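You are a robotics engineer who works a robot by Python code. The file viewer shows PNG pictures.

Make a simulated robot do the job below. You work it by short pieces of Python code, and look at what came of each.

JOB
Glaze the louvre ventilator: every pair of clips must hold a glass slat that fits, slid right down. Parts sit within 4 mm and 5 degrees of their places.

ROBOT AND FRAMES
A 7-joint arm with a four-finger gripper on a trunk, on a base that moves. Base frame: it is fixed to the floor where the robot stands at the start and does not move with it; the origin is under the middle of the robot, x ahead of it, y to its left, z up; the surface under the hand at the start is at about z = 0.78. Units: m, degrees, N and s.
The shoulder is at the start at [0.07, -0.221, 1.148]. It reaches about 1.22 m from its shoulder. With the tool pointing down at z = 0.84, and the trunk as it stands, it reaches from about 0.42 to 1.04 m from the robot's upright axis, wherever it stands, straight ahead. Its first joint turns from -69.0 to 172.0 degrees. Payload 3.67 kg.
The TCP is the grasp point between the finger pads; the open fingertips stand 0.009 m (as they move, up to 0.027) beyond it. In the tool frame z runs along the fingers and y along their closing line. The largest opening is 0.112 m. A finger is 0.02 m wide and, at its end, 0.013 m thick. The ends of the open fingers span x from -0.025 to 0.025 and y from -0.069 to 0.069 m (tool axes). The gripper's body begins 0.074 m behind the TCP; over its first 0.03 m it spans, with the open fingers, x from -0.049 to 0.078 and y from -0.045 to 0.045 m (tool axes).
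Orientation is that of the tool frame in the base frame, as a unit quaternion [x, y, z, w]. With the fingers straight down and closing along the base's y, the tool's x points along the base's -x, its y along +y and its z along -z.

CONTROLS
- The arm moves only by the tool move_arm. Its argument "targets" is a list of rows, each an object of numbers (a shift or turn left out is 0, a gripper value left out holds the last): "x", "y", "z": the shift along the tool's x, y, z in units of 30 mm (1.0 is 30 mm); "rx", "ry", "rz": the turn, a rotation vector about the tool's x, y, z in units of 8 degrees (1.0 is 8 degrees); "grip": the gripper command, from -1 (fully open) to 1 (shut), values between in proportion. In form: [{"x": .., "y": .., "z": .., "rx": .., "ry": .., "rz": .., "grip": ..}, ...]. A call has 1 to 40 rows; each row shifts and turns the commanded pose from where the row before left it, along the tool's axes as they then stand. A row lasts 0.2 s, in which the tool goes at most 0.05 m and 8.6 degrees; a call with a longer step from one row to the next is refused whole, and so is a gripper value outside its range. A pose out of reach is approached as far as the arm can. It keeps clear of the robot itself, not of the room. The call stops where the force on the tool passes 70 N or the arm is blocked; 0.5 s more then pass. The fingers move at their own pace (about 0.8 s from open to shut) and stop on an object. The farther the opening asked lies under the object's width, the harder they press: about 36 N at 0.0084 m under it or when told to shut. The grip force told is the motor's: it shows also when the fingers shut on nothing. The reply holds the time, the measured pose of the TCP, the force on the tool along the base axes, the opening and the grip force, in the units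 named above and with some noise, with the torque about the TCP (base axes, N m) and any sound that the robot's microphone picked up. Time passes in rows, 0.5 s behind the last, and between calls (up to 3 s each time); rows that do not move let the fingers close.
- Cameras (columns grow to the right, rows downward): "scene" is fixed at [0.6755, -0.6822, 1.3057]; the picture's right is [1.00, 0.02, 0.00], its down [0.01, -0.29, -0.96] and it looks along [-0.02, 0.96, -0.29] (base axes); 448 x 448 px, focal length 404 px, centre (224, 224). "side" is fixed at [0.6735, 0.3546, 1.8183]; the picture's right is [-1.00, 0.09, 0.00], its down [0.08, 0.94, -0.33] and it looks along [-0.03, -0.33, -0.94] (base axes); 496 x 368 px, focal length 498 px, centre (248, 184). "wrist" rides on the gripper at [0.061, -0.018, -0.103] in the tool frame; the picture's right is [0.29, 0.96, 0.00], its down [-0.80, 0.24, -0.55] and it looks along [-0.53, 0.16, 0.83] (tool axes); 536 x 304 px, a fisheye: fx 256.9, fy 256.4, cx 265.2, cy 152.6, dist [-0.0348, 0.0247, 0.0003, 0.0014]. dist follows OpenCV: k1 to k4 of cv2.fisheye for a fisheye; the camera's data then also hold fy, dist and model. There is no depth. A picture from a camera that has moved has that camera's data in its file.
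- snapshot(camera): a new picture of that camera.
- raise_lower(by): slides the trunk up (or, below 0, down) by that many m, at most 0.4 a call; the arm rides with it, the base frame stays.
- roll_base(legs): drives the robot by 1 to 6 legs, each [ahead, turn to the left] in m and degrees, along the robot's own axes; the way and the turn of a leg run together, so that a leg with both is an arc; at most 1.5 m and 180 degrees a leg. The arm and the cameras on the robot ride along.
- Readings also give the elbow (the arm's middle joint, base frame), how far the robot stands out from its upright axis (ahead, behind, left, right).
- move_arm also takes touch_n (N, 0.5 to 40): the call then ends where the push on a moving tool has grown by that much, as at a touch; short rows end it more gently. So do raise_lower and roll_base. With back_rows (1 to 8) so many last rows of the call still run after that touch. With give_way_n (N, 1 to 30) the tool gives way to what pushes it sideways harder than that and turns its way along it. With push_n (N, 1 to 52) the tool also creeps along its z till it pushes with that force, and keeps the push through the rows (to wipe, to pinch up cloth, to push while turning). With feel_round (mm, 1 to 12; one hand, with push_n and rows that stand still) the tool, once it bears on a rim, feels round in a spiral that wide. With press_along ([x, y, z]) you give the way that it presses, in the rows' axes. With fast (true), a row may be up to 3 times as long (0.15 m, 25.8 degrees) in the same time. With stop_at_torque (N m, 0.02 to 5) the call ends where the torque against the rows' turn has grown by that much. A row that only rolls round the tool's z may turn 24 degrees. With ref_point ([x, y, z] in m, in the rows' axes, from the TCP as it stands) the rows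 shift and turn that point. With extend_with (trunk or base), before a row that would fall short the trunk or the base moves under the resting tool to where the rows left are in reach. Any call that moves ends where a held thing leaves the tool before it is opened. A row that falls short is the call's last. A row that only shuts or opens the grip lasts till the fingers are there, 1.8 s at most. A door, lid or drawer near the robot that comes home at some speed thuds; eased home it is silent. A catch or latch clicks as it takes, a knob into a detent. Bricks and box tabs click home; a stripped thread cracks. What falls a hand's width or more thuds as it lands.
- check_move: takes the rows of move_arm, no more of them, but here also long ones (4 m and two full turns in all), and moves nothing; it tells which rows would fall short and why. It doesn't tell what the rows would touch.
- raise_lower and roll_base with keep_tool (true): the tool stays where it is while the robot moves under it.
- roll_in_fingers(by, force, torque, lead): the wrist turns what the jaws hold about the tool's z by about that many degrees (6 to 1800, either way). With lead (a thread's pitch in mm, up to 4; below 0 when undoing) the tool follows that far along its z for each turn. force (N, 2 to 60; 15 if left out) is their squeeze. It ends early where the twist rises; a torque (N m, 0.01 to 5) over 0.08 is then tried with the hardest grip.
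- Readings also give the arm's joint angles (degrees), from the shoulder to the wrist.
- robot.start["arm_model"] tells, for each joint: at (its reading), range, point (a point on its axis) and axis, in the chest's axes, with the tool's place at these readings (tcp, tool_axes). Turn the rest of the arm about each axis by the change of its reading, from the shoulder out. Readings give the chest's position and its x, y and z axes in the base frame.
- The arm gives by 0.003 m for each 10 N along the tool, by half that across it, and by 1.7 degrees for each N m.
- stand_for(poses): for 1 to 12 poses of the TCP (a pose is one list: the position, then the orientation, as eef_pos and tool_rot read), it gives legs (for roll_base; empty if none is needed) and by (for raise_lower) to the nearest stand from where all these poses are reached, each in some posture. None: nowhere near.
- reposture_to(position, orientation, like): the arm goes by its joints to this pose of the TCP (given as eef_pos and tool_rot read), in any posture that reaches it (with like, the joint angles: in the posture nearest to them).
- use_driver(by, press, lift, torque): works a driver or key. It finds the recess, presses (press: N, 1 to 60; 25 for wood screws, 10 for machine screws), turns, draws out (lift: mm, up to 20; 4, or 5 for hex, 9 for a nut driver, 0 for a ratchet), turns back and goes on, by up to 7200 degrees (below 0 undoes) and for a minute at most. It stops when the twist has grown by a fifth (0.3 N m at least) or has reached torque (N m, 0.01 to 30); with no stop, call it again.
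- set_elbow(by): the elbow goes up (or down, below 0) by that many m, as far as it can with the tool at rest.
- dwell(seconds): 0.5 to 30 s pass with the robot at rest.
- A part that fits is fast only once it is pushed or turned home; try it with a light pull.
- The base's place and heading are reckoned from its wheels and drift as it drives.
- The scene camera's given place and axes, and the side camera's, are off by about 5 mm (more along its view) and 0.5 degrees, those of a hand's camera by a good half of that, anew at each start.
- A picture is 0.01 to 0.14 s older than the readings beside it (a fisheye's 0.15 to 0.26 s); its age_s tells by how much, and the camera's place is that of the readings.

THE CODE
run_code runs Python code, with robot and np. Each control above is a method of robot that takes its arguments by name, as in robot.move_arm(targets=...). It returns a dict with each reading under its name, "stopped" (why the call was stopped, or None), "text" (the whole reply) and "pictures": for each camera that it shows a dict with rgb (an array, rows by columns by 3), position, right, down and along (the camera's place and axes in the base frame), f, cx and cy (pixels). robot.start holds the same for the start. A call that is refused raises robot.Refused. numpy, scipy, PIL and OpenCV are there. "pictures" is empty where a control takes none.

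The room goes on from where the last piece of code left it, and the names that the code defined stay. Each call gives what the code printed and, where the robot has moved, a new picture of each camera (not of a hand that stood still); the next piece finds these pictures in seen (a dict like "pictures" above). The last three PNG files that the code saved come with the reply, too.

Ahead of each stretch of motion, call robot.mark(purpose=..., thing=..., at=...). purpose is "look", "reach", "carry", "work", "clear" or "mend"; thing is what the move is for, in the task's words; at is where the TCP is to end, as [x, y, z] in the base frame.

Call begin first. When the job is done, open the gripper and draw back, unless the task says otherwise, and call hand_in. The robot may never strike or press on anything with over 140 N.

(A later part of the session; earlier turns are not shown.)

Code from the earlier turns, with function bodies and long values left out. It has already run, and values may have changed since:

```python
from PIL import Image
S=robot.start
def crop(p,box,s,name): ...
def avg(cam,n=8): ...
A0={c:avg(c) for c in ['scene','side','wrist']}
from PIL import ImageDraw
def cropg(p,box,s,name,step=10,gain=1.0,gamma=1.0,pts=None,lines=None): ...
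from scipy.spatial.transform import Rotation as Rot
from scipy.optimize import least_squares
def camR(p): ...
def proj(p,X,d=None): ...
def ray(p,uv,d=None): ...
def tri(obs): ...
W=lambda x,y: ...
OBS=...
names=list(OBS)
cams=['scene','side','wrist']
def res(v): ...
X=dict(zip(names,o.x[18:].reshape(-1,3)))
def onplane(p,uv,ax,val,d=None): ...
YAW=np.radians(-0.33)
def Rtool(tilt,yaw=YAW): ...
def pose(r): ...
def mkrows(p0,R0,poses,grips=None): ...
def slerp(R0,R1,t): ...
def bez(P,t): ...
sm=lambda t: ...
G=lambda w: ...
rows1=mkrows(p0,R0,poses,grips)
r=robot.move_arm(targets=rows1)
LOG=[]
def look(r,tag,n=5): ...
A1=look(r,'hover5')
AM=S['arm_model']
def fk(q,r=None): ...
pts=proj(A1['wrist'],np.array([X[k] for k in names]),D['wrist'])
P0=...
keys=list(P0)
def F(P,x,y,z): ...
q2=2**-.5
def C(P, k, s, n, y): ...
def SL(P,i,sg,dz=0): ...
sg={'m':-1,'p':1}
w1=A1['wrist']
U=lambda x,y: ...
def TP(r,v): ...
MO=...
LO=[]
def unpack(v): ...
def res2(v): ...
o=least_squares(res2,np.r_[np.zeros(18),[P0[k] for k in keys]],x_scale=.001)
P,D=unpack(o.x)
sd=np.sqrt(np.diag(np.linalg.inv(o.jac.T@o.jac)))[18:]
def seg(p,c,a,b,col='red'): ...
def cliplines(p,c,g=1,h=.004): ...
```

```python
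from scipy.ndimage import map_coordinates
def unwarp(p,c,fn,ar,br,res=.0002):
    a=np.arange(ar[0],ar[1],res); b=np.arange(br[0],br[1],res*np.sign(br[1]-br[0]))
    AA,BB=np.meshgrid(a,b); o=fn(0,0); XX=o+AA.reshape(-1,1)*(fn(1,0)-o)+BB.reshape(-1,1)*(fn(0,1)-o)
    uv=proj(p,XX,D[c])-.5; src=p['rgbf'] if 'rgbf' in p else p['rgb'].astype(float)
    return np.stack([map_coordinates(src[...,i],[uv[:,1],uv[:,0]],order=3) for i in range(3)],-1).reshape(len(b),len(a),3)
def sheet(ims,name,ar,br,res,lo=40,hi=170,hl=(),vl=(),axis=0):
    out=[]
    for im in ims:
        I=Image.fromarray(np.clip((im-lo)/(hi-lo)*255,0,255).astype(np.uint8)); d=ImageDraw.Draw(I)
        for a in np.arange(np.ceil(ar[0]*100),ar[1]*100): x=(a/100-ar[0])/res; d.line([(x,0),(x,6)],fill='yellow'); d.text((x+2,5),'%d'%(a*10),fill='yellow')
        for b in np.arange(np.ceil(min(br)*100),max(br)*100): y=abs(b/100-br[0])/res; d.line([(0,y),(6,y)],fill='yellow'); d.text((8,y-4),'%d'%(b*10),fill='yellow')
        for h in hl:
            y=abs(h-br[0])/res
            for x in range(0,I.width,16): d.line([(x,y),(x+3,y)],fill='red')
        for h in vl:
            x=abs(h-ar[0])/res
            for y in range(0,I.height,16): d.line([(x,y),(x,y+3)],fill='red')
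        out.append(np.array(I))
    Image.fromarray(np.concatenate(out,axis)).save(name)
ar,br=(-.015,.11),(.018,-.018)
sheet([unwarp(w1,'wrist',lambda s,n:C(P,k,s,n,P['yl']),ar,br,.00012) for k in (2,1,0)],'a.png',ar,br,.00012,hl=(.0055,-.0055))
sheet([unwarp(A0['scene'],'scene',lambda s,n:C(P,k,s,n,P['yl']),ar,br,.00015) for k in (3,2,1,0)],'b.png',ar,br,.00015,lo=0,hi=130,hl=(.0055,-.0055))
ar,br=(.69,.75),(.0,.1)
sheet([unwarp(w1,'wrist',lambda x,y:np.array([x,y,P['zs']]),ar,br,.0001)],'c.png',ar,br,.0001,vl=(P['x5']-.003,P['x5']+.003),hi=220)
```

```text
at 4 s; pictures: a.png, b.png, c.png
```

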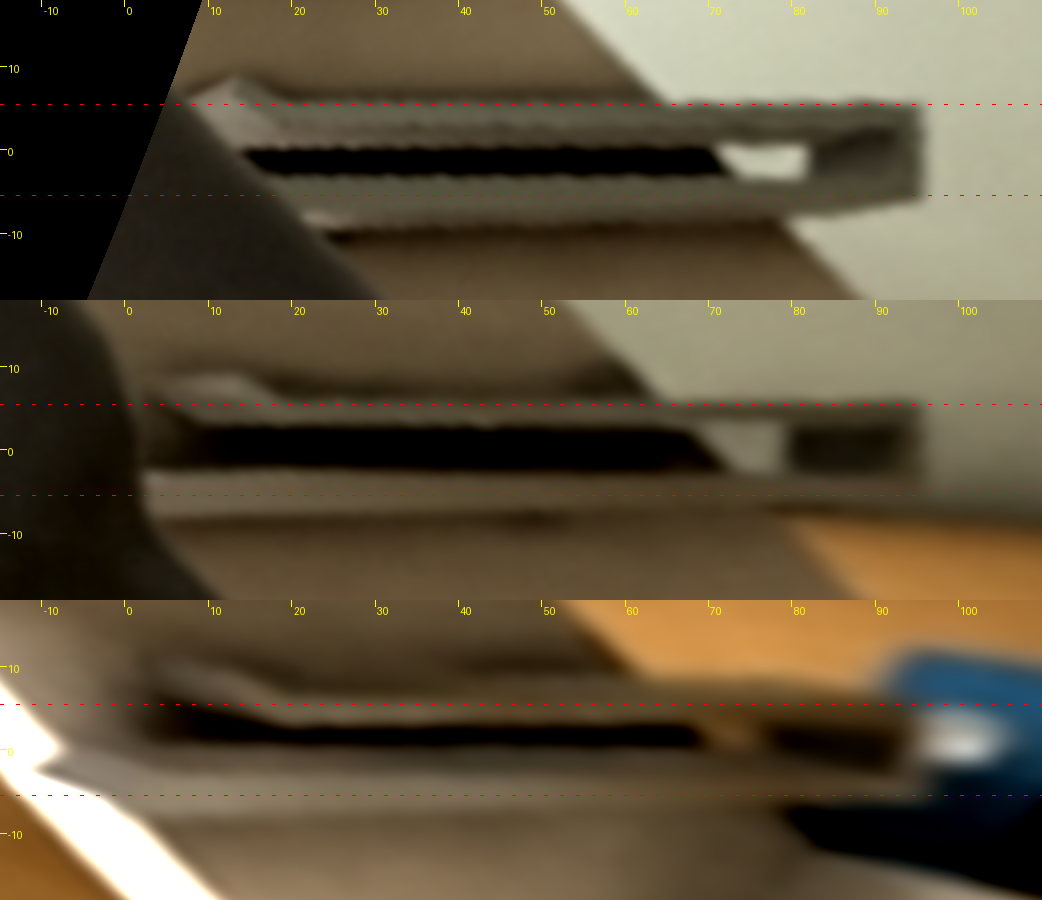

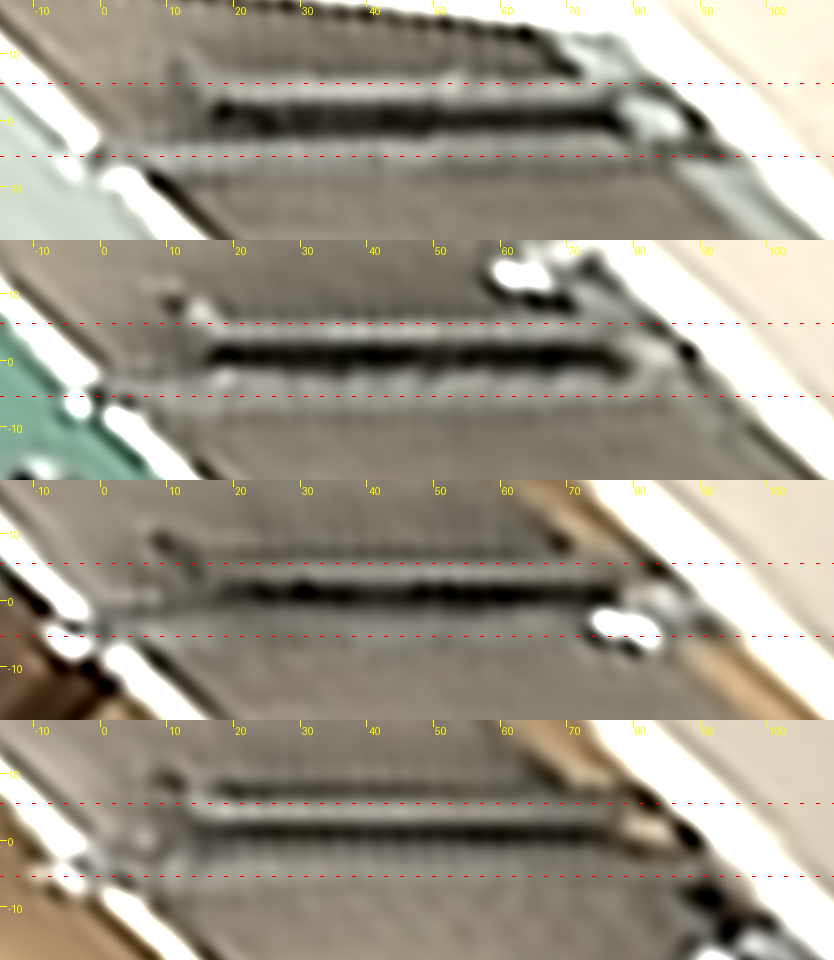

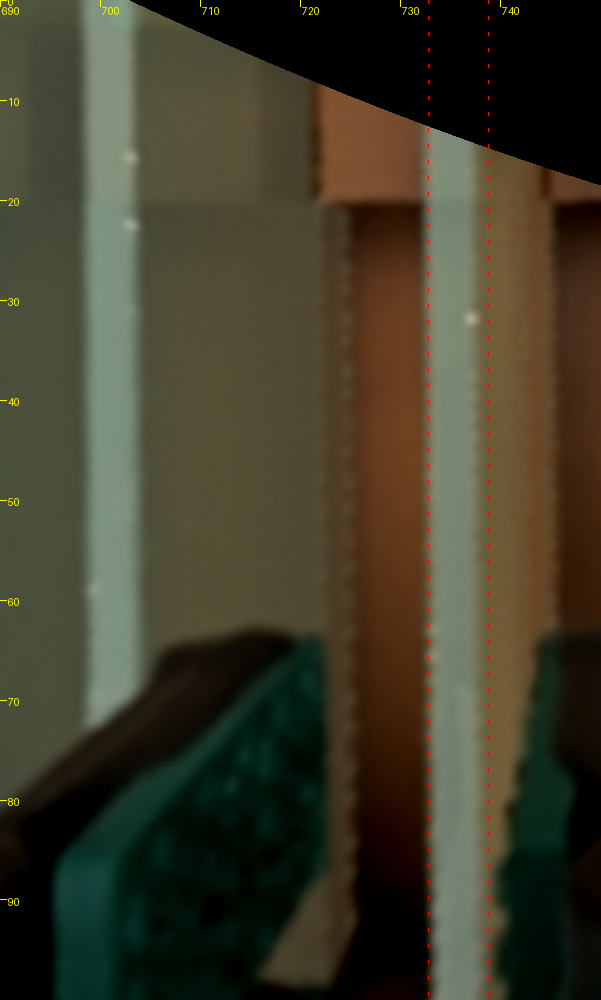

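```python
for rr in (S,r):
    w=rr['pictures']['wrist']; p,R=pose(rr); print(w['position'],R.inv().apply(w['position']-p),(R.inv()*Rot.from_matrix(camR(w))).as_rotvec(degrees=True))
    p,R=fk(rr['joint angles'],rr); print('  fk',R.inv().apply(w['position']-p),(R.inv()*Rot.from_matrix(camR(w))).as_rotvec(degrees=True))
print(seen['wrist']['position'],robot.snapshot(camera='wrist')['pictures']['wrist']['position'])
print(robot.snapshot(camera='wrist').keys())
```

```text
[ 0.6046 -0.0323  1.2873] [ 0.0613 -0.019  -0.1035] [-28.9081 -21.4959  71.032 ]
  fk [ 0.0617 -0.0195 -0.1038] [-28.9215 -21.5042  70.8552]
Traceback (most recent call last):
  File "code12", line 3, in <module>
    w=rr['pictures']['wrist']; p,R=pose(rr); print(w['position'],R.inv().apply(w['position']-p),(R.inv()*Rot.from_matrix(camR(w))).as_rotvec(degrees=True))
      ~~~~~~~~~~~~~~^^^^^^^^^
KeyError: 'wrist'
at 4 s; pictures: none, as the robot has not moved
```

```python
MOFF=np.array([.0614,-.0185,-.1034]); MROT=Rot.from_rotvec([-28.915,-21.5,70.94],degrees=True)
def campose(w):
    R=Rot.from_matrix(camR(w))*MROT.inv(); return w['position']-R.apply(MOFF),R
def est(r,verbose=False):
    L=[pose(r),fk(r['joint angles'],r),campose(robot.snapshot(camera='wrist')['pictures']['wrist'])]
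    p=np.mean([l[0] for l in L],0); R=Rot.concatenate([l[1] for l in L]).mean()
    if verbose:
        for l in L: print('   ',l[0],(l[1]*R.inv()).as_rotvec(degrees=True).round(2))
    return p,R
def brief(r): print({k:r[k] for k in ['stopped','time','eef_pos','ft_force','ft_torque','grip_width','grasp_force','joint angles']},[l for l in r['text'].split('\n') if 'sound' in l or 'heard' in l or 'mean' in l])
p,R=est(r,True); print(p,(R*Rtool(0,-.0035).inv()).as_rotvec(degrees=True))
tg=np.array([.7356,.081,.891]); n=5
poses=[(p+(tg-p)*sm((i+1)/n),slerp(R,Rtool(0,-.0035),sm((i+1)/n))) for i in range(n)]
rows=mkrows(p,R,poses)+[{},{'grip':1}]
r=robot.move_arm(targets=rows); print(r['text'])
p,R=est(r,True); print(p,(R*Rtool(0,-.0035).inv()).as_rotvec(degrees=True))
A2=look(r,'grip5')
cropg(A2['scene'],(225,240,305,360),8,'a.png',gamma=.7)
cropg(A2['wrist'],(0,0,536,304),3,'b.png',step=20,gamma=.8)
```

```text
[0.7368 0.084  0.9351] [ 0.02 -0.01  0.15]
    [0.7374 0.0841 0.9346] [ 0.02  0.04 -0.  ]
    [0.7382 0.0827 0.9342] [-0.04 -0.02 -0.14]
[0.7375 0.0836 0.9346] [-0.0202  0.1767 -0.2703]
time: 6.0
eef_pos: [0.7339, 0.0801, 0.8926]
tool_rot: [-0.707, 0.708, -0.002, 0.003]
ft_force: [1.0, 0.1, -0.2]
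mean force: [0.49, -0.03, -0.03]
ft_torque: [-0.01, -0.08, -0.06]
grip_width: 0.0051
grasp_force: 35.0
joint angles: [128.4, -2.9, 32.2, 95.3, -35.6, -42.4, -38.9]
elbow: [0.4984, -0.1732, 1.4434]
joints allow a turn about the tool's z of: [90.0, -150.0]
trunk travel left (down, up): [-0.596, 0.244]
robot x, y, heading: [-0.0009, 0.0021, 0.1]
stands out: [0.801, 0.28, 0.3, 0.3]
chest position: [0.0007, 0.0, 1.1477]
chest axes: [[1.0, 0.0, -0.0003], [0.0, 1.0, 0.0001], [0.0003, -0.0001, 1.0]]
    [0.7339 0.0801 0.8926] [0.02 0.02 0.02]
    [0.7343 0.0804 0.8917] [ 0.02 -0.01  0.  ]
    [0.7341 0.0792 0.8926] [-0.04 -0.01 -0.02]
[0.7341 0.0799 0.8923] [ 0.062  -0.4273  0.098 ]
at 6 s; pictures: scene, wrist, side, a.png, b.png
```

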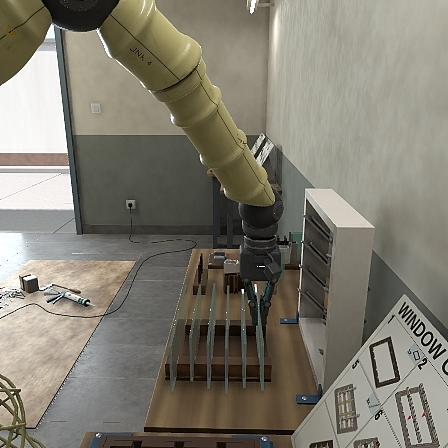

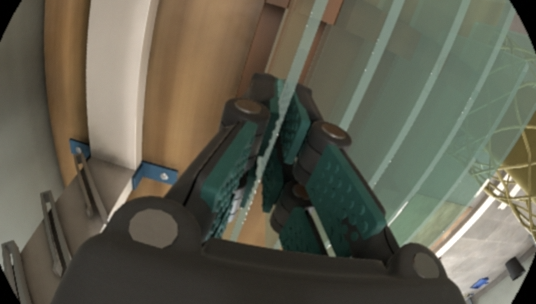

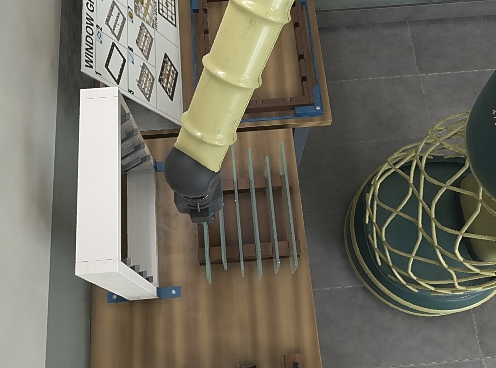

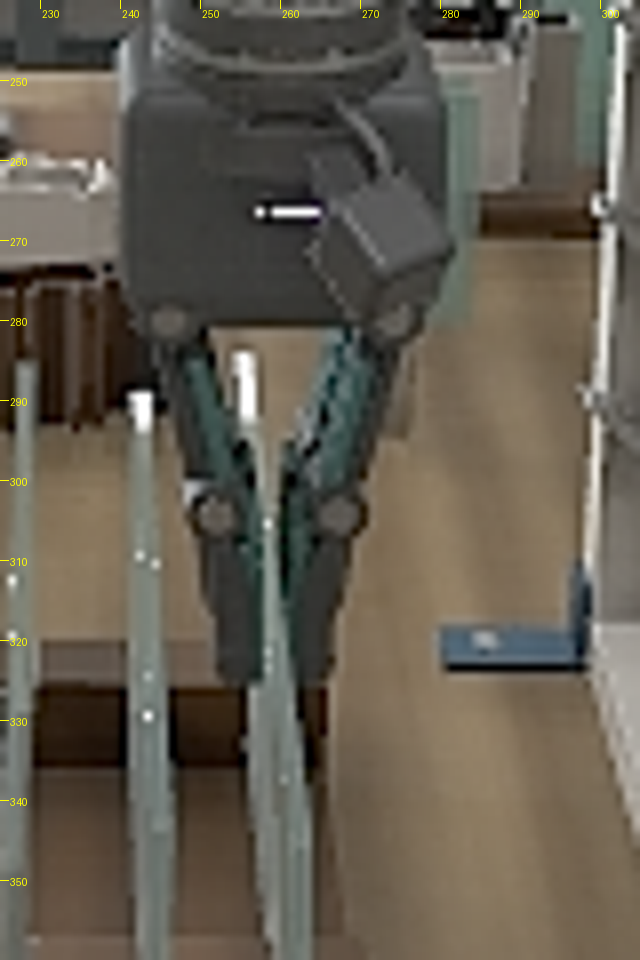

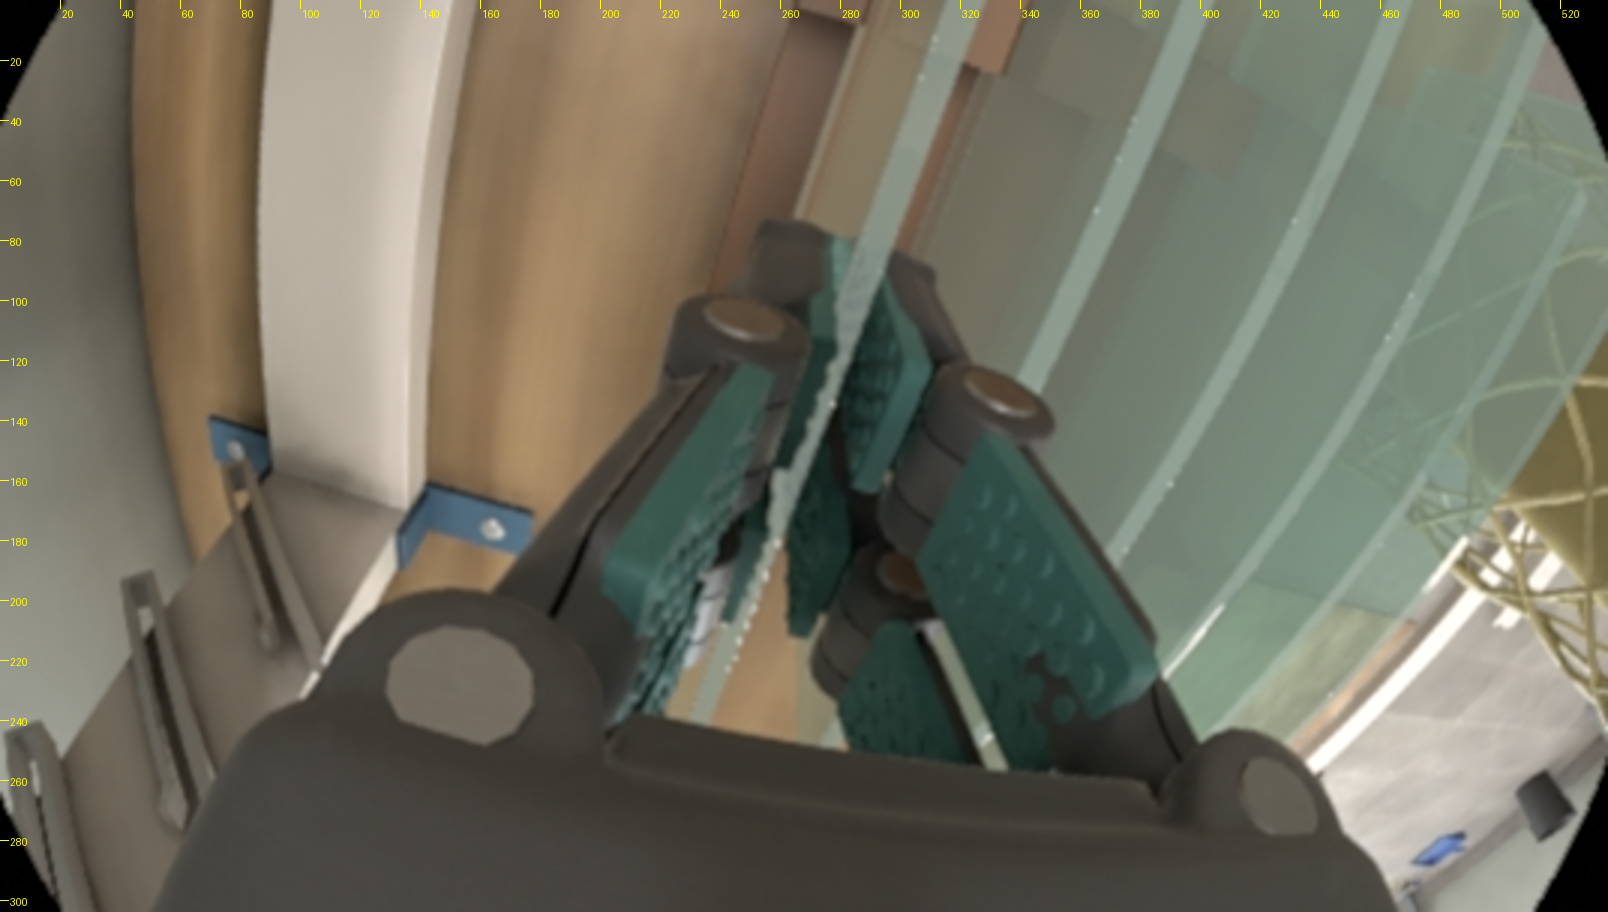

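```python
def integ(p,R,rows):
    p=np.array(p,float)
    for w in rows:
        p=p+R.apply([w.get(k,0)*.03 for k in 'xyz']); R=R*Rot.from_rotvec([w.get(k,0)*8 for k in('rx','ry','rz')],degrees=True)
    return p,R
CMD=integ(*fk(S['joint angles'],S),rows1+rows); print('cmd',CMD[0],(CMD[1]*Rtool(0,-.0035).inv()).as_rotvec(degrees=True))
YAW=-.0045
def go(poses,grips=None,extra=(),**kw):
    global CMD
    rows=mkrows(*CMD,poses,grips)+list(extra)
    r=robot.move_arm(targets=rows,**kw); CMD=integ(*CMD,rows); brief(r)
    p,R=est(r); print(' est',p,'est-cmd mm',((p-CMD[0])*1e3).round(1),(R*CMD[1].inv()).as_rotvec(degrees=True).round(2))
    if r['stopped']: print(r['text']); CMD=(p,R)
    return r
RI=Rtool(45,YAW)
def toC(k,X):
    o=C(P,k,0,0,0); return np.array([C(P,k,1,0,0)-o,C(P,k,0,1,0)-o,C(P,k,0,0,1)-o])@(np.array(X)-o)
EDGE=np.array([-(P['y5']-p[1]),0,p[2]-P['zs']+P['hs']]); print(EDGE)   # middle of leading edge in the tool frame
def tcp_for(k,s,n=0,y=0,R=None): return C(P,k,s,n,y)-(R or RI).apply(EDGE)
pre=tcp_for(0,-.010,.0008); p0,R0=CMD; uI=RI.apply([0,0,1])
n=18; poses=[]
for i in range(n):
    t=sm((i+1)/n)
    q=bez([p0,p0+[0,0,.05],p0+[0,0,.085],p0+[0,0,.095],pre-.025*uI,pre],t); Q=slerp(R0,RI,sm(((i+1)/n-.3)/.6)); poses.append((q,Q))
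    print(i,q,q+Q.apply(EDGE))
robot.mark(purpose='carry',thing='glass slat for the lowest clips',at=list(map(float,tcp_for(0,.0925))))
r=go(poses,extra=[{},{}])
def slatlines(pic,c,p,R,col='red',L=None):
    h=P['L']/2; e=EDGE
    cs=[p+R.apply(e+[a*h,0,-b*P['hs']]) for a,b in [(-1,0),(1,0),(1,1),(-1,1),(-1,0)]]
    return [seg(pic,c,a,b,col) for a,b in zip(cs[:-1],cs[1:])]
A3=look(r,'pre0'); p,R=est(r); print('edge',toC(0,p+R.apply(EDGE)),(R*RI.inv()).as_rotvec(degrees=True))
cropg(A3['scene'],(245,245,345,365),9,'a.png',gamma=.7,lines=slatlines(A3['scene'],'scene',p,R))
cropg(A3['side'],(120,115,220,300),6,'b.png',lines=slatlines(A3['side'],'side',p,R))
cropg(A3['wrist'],(0,0,536,304),3,'c.png',step=20,gamma=.8,lines=slatlines(A3['wrist'],'wrist',p,R))
```

```text
cmd [0.7354 0.0798 0.891 ] [ 0.059  -0.1378  0.106 ]
[-0.0011  0.      0.1036]
0 [0.7354 0.0798 0.8933] [0.7357 0.081  0.7897]
1 [0.7354 0.0798 0.8994] [0.7357 0.081  0.7959]
2 [0.7354 0.0798 0.9087] [0.7357 0.081  0.8051]
3 [0.7355 0.0798 0.92  ] [0.7357 0.081  0.8165]
4 [0.7355 0.0798 0.9323] [0.7358 0.081  0.8287]
5 [0.7356 0.0797 0.9444] [0.7366 0.0809 0.8408]
6 [0.736  0.0797 0.9553] [0.741  0.0809 0.8519]
7 [0.7367 0.0796 0.9643] [0.7487 0.0807 0.8615]
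8 [0.7379 0.0794 0.9708] [0.759  0.0805 0.8695]
9 [0.7397 0.0792 0.9747] [0.7711 0.0802 0.876 ]
10 [0.7423 0.0789 0.9761] [0.7841 0.0799 0.8813]
11 [0.7455 0.0786 0.9753] [0.7972 0.0795 0.8855]
12 [0.7492 0.0783 0.973 ] [0.8094 0.0791 0.8887]
13 [0.7532 0.078  0.9697] [0.82   0.0788 0.8906]
14 [0.757  0.0779 0.9662] [0.8282 0.0786 0.8911]
15 [0.7601 0.0778 0.9632] [0.8333 0.0785 0.8899]
16 [0.7623 0.0778 0.961 ] [0.8355 0.0785 0.8878]
17 [0.7631 0.0778 0.9602] [0.8363 0.0785 0.887 ]
{'stopped': None, 'time': 11.0, 'eef_pos': [0.7612, 0.0775, 0.9598], 'ft_force': [-0.2, 0.0, -3.7], 'ft_torque': [-0.03, 0.12, 0.0], 'grip_width': 0.0051, 'grasp_force': 35.2, 'joint angles': [133.4, 0.0, 37.5, 113.0, -118.8, -44.2, 36.3]} ['mean force: [0.18, 0.01, -3.01]']
 est [0.7617 0.0774 0.9598] est-cmd mm [-1.4 -0.4 -0.5] [ 0.03 -0.06  0.01]
edge [-0.0106 -0.0004 -0.0004] [ 0.0293 -0.059   0.0064]
at 11 s; pictures: scene, wrist, side, a.png, b.png, c.png
```

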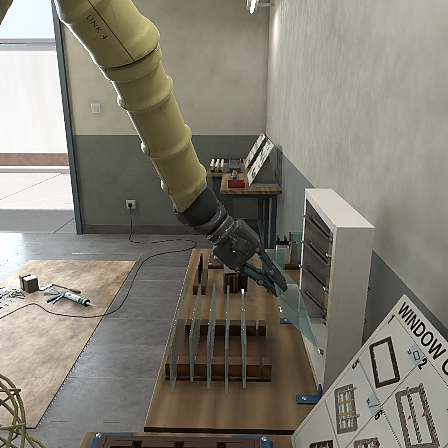

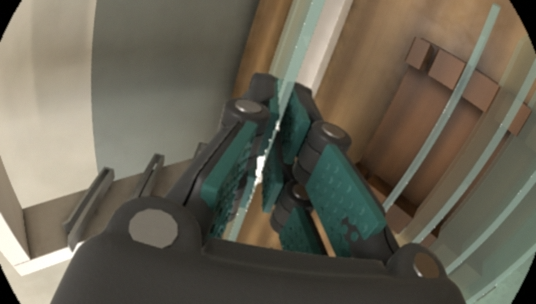

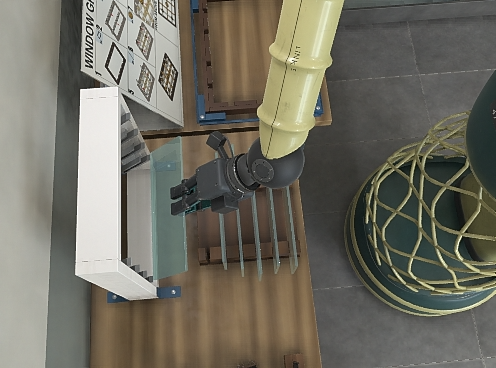

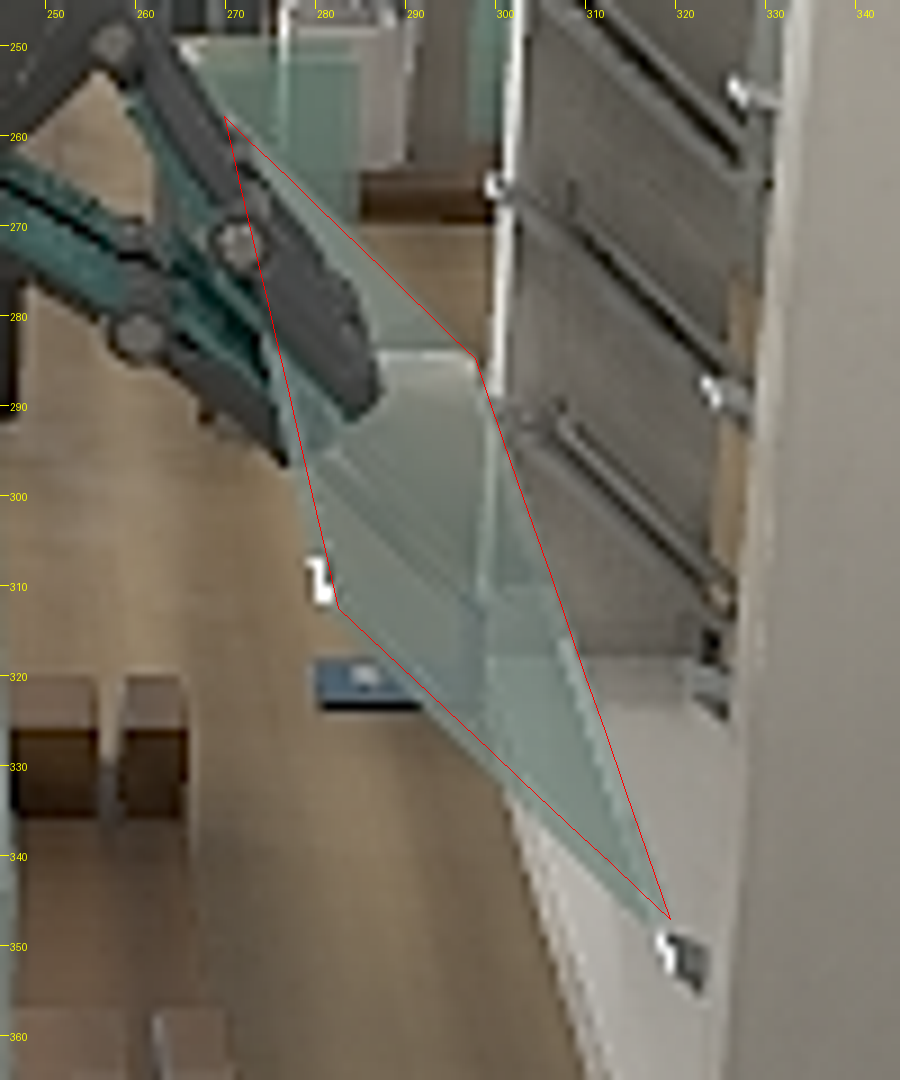

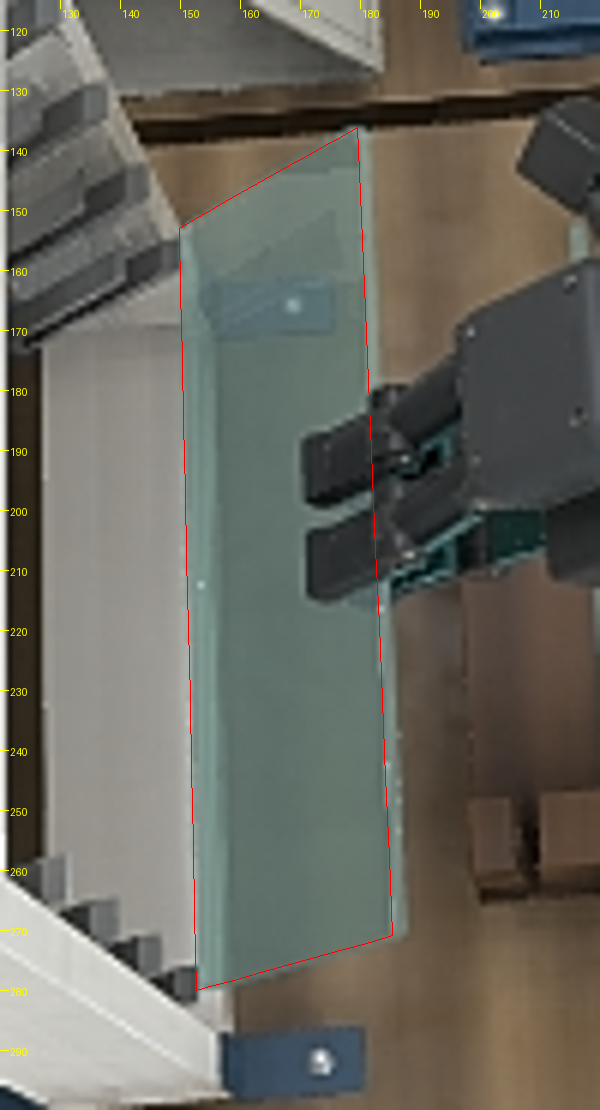

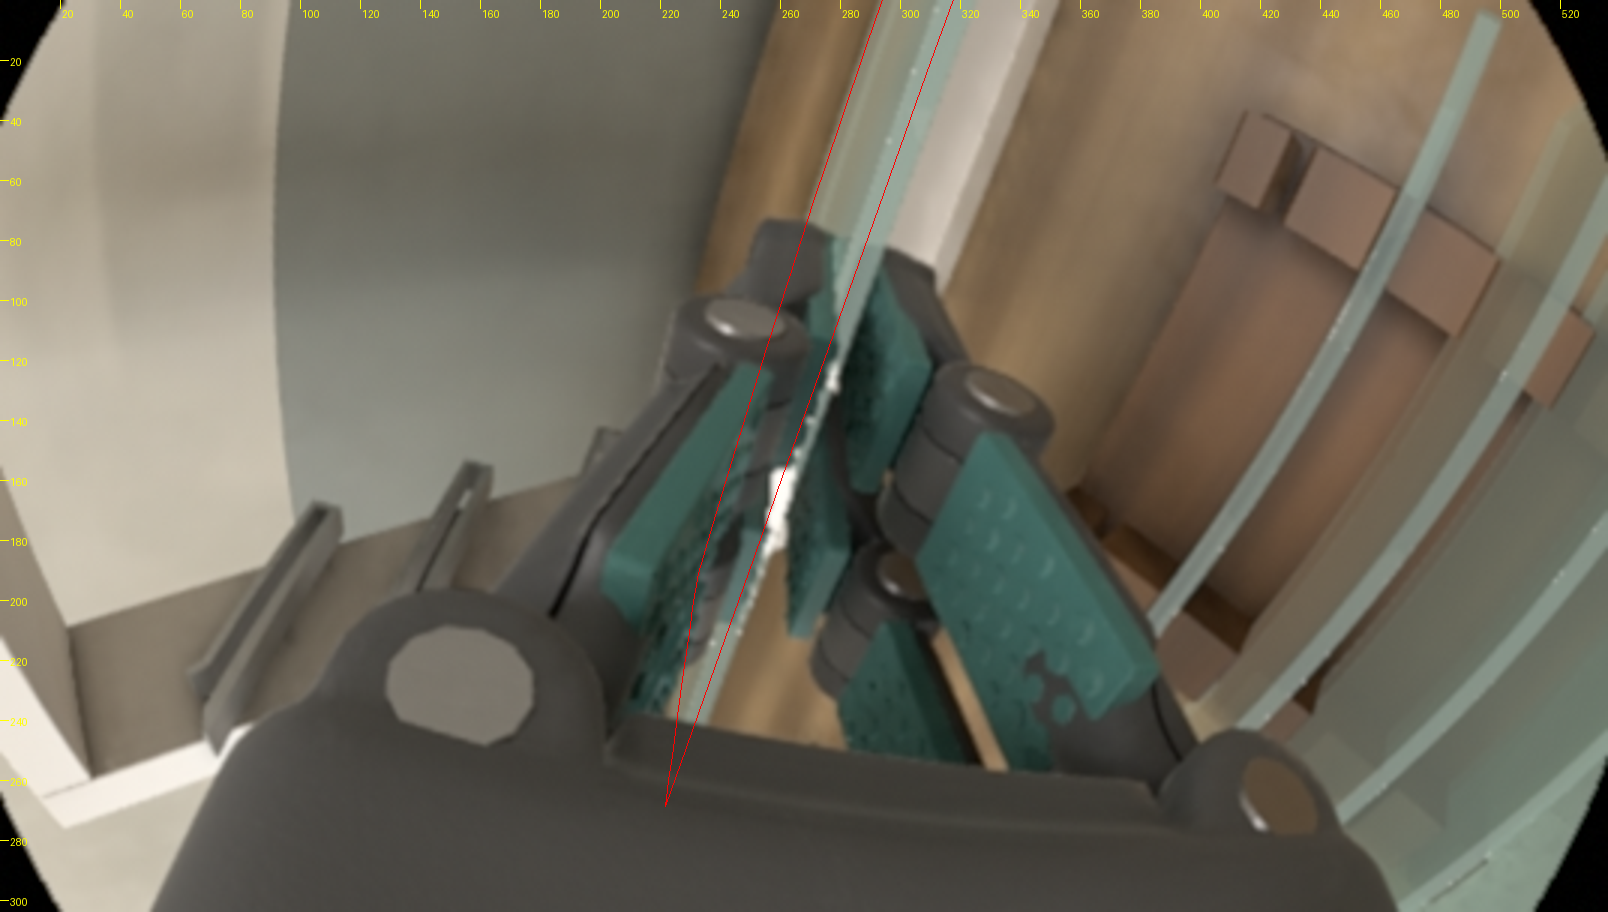

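```python
def chk(A,k,ar=(-.12,.03)):
    br=(.02,-.02)
    sheet([unwarp(A['scene'],'scene',lambda s,n:C(P,k,s,n,g*.128),ar,br,.00015) for g in (-1,1)],'a.png',ar,br,.00015,lo=20,hi=170,hl=(.0025,-.0025))
    sheet([unwarp(A['side'],'side',lambda s,y:C(P,k,s,-g*.0025,g*y),ar,(.15,.11),.00015) for g in (-1,1)],'b.png',ar,(.15,.11),.00015,lo=20,hi=230,hl=(.13,.126))
chk(A3,0)
ar,br=(-.015,.11),(.018,-.018)
sheet([unwarp(A3['wrist'],'wrist',lambda s,n:C(P,k,s,n,P['yl']),ar,br,.00012) for k in (3,2)]+[unwarp(A2['wrist'],'wrist',lambda s,n:C(P,1,s,n,P['yl']),ar,br,.00012)],'c.png',ar,br,.00012,hl=(.0055,-.0055))
```

```text
at 11 s; pictures: a.png, b.png, c.png
```

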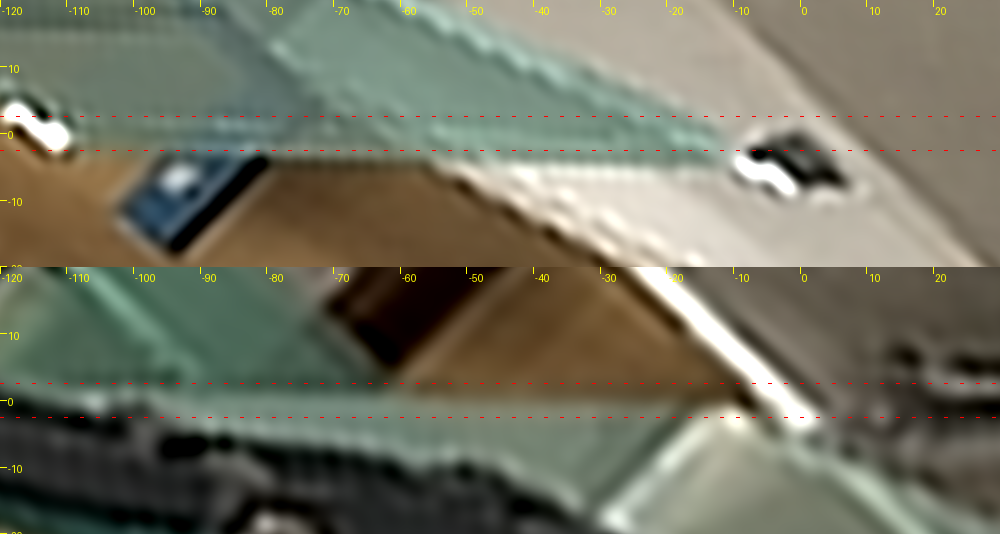

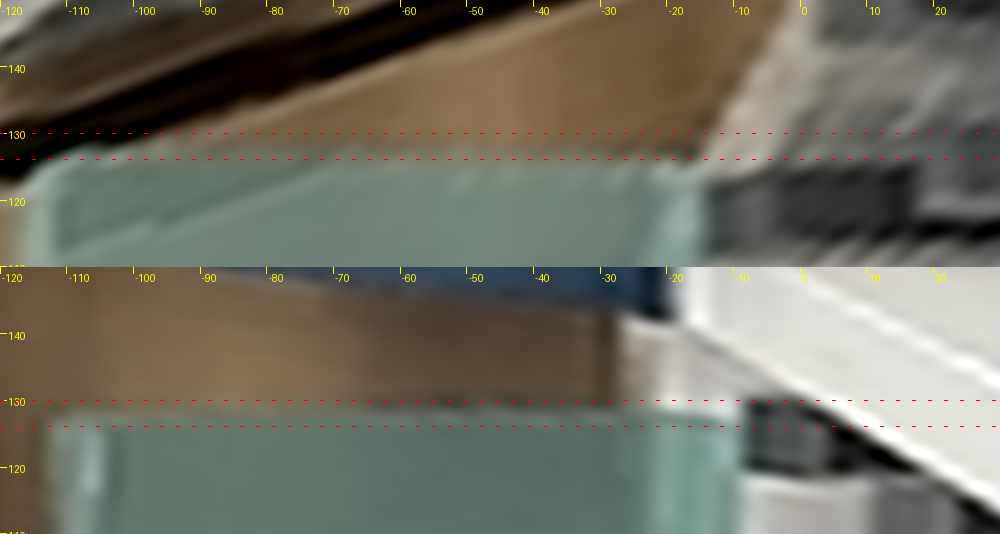

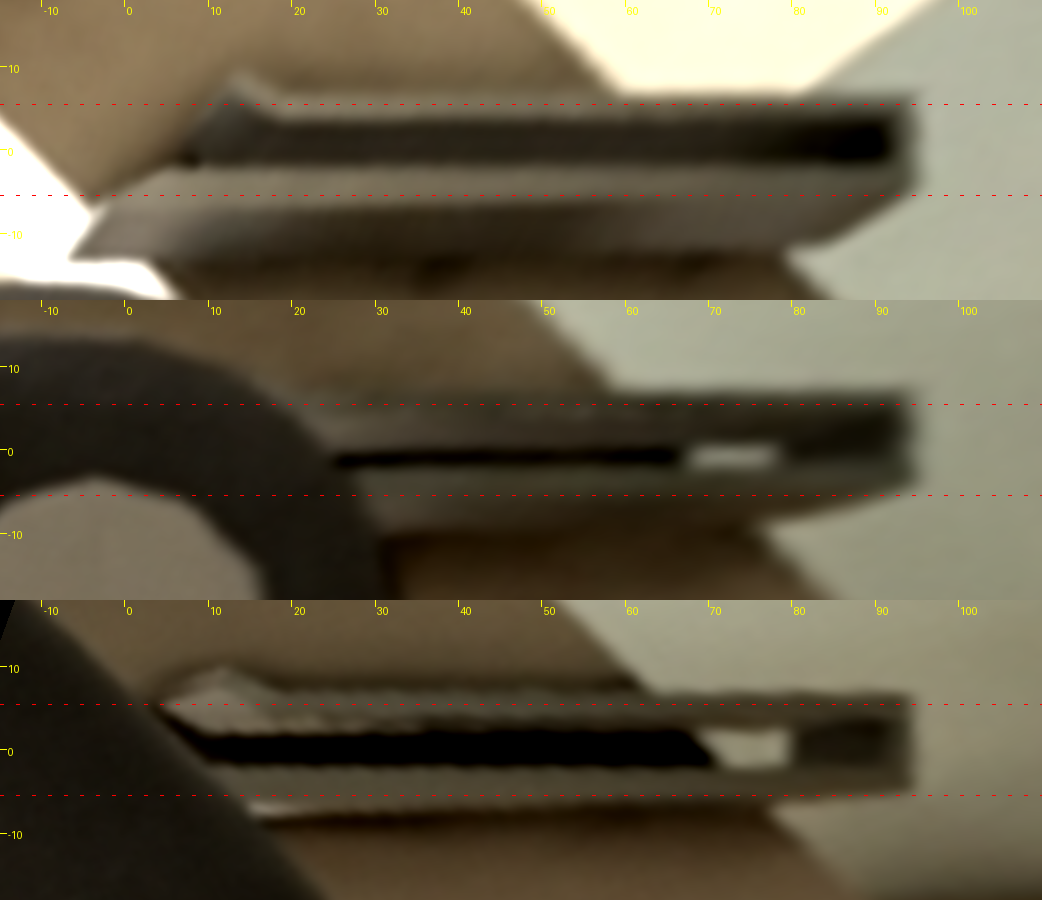

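```python
RJ=Rtool(45.8,YAW)
ss=[-.008,-.003]+list(np.linspace(.002,.097,20))
poses=[(tcp_for(0,s,.0032,0,RJ),RJ) for s in ss]
robot.mark(purpose='work',thing='slide the glass slat down the lowest clips',at=list(map(float,tcp_for(0,.0925))))
r=go(poses,touch_n=10)
p,R=est(r); print('edge',toC(0,p+R.apply(EDGE)),(R*RI.inv()).as_rotvec(degrees=True))
A4=look(r,'in0')
cropg(A4['scene'],(265,255,365,385),8,'c.png',gamma=.7)
chk(A4,0,(-.04,.11))
```

```text
{'stopped': "stopped in row 22: the force on the tool changed by as much as was asked; the commanded pose now lies on the row's line, as far along as the tool got", 'time': 16.1, 'eef_pos': [0.8359, 0.0757, 0.8889], 'ft_force': [-2.7, 0.5, -1.1], 'ft_torque': [0.32, 0.08, 0.24], 'grip_width': 0.0051, 'grasp_force': 34.5, 'joint angles': [124.2, -2.0, 33.5, 102.4, -124.1, -41.5, 36.6]} []
 est [0.8357 0.0757 0.8891] est-cmd mm [-3.7 -1.7  3.8] [-0.01 -0.05  0.01]
time: 16.1
eef_pos: [0.8359, 0.0757, 0.8889]
tool_rot: [-0.65, 0.653, -0.276, 0.275]
ft_force: [-2.7, 0.5, -1.1]
ft_torque: [0.32, 0.08, 0.24]
grip_width: 0.0051
grasp_force: 34.5
joint angles: [124.2, -2.0, 33.5, 102.4, -124.1, -41.5, 36.6]
elbow: [0.5152, -0.1834, 1.4128]
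joints allow a turn about the tool's z of: [200.0, -60.0]
trunk travel left (down, up): [-0.597, 0.243]
robot x, y, heading: [-0.0009, 0.0021, 0.1]
stands out: [0.864, 0.28, 0.3, 0.3]
chest position: [-0.0002, -0.0008, 1.1487]
chest axes: [[1.0, 0.0, -0.0002], [0.0, 1.0, 0.0], [0.0002, 0.0, 1.0]]
stopped in row 22: the force on the tool changed by as much as was asked; the commanded pose now lies on the row's line, as far along as the tool got
edge [ 0.0917  0.0034 -0.0017] [-0.0085 -0.8475  0.0125]
at 16 s; pictures: scene, wrist, side, c.png, a.png, b.png
```

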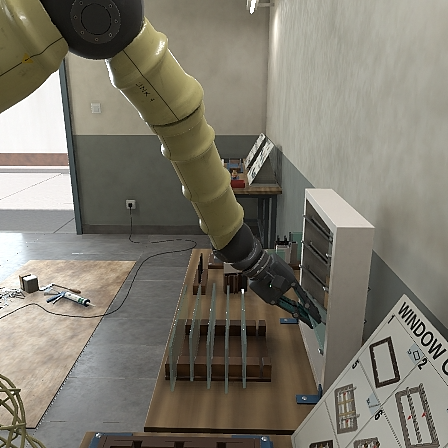

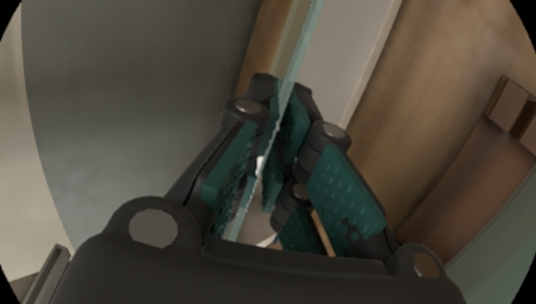

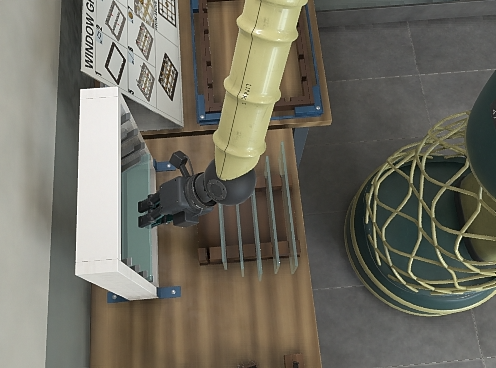

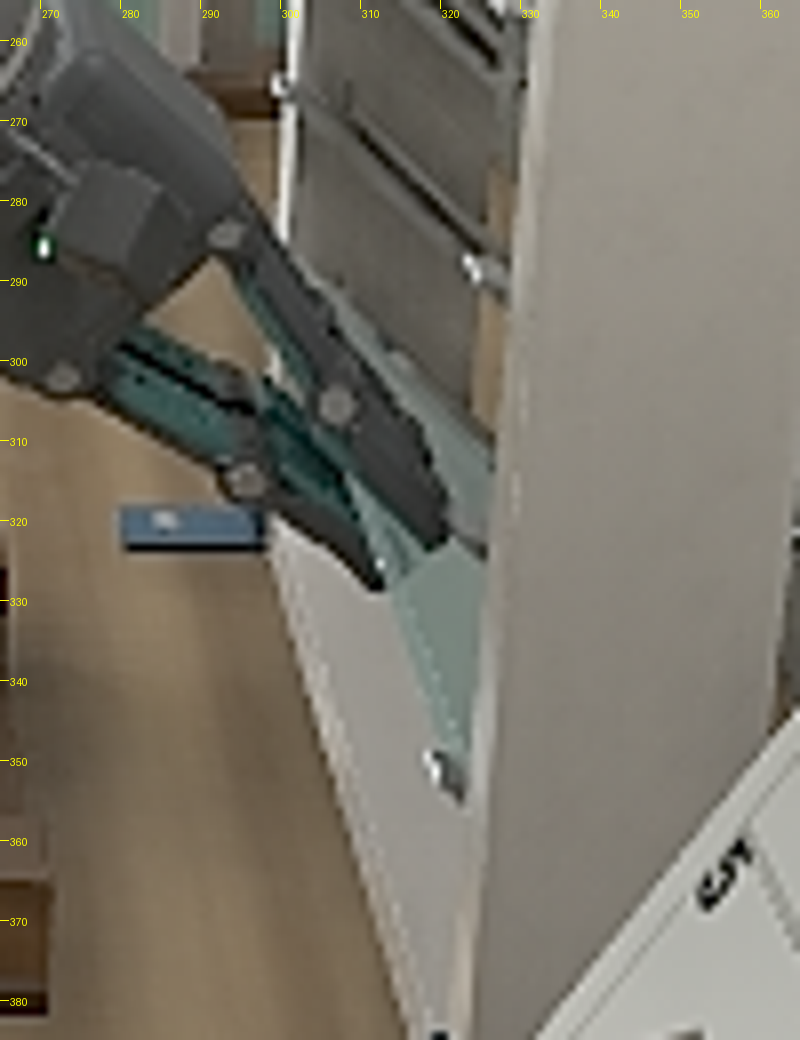

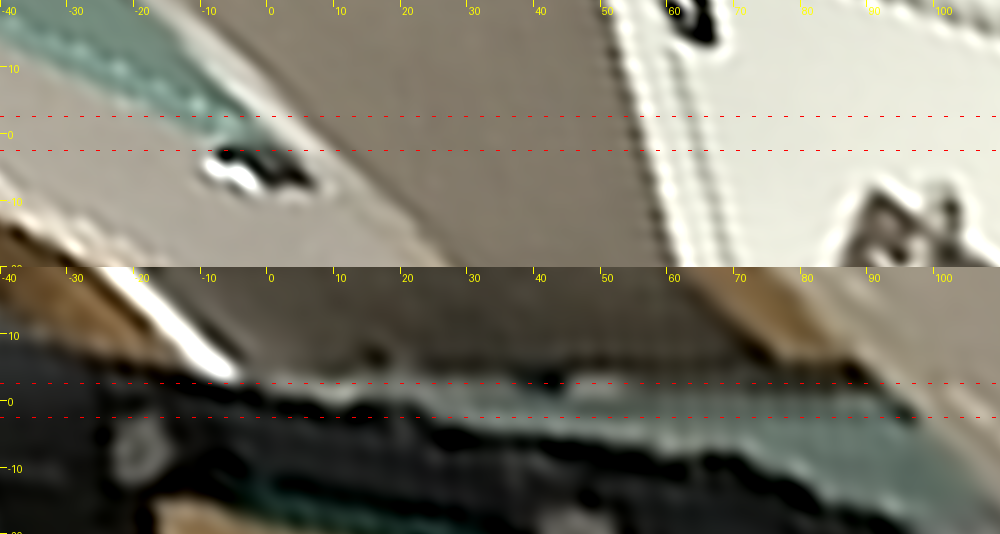

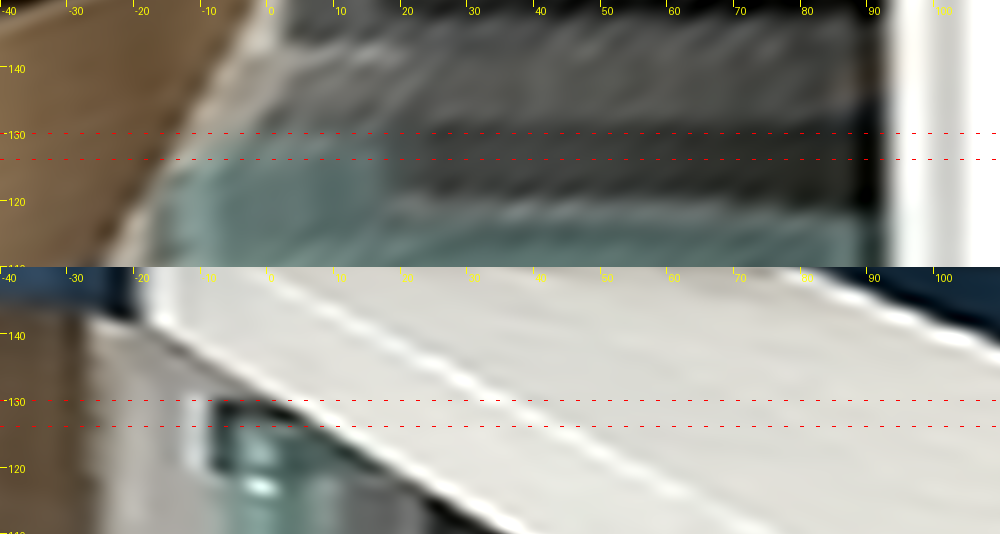

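```python
robot.mark(purpose='work',thing='press the glass slat right down in the lowest clips',at=list(map(float,CMD[0]+.002*uI)))
r=go([(CMD[0]+.0012*uI,CMD[1]),(CMD[0]+.0024*uI,CMD[1])],extra=[{}])
p,R=est(r); print('edge',toC(0,p+R.apply(EDGE)),(R*RI.inv()).as_rotvec(degrees=True))
```

```text
{'stopped': None, 'time': 16.8, 'eef_pos': [0.8356, 0.0757, 0.8886], 'ft_force': [-6.0, -0.1, 1.6], 'ft_torque': [0.09, 0.08, 0.16], 'grip_width': 0.0051, 'grasp_force': 34.6, 'joint angles': [124.1, -2.0, 33.5, 102.4, -124.4, -41.7, 36.8]} []
 est [0.8352 0.0762 0.8893] est-cmd mm [-2.3  0.5  1.9] [ 0.   -0.17 -0.02]
edge [ 0.0912  0.0034 -0.0012] [-0.0077 -1.0201 -0.0076]
at 17 s; pictures: scene, wrist, side
```

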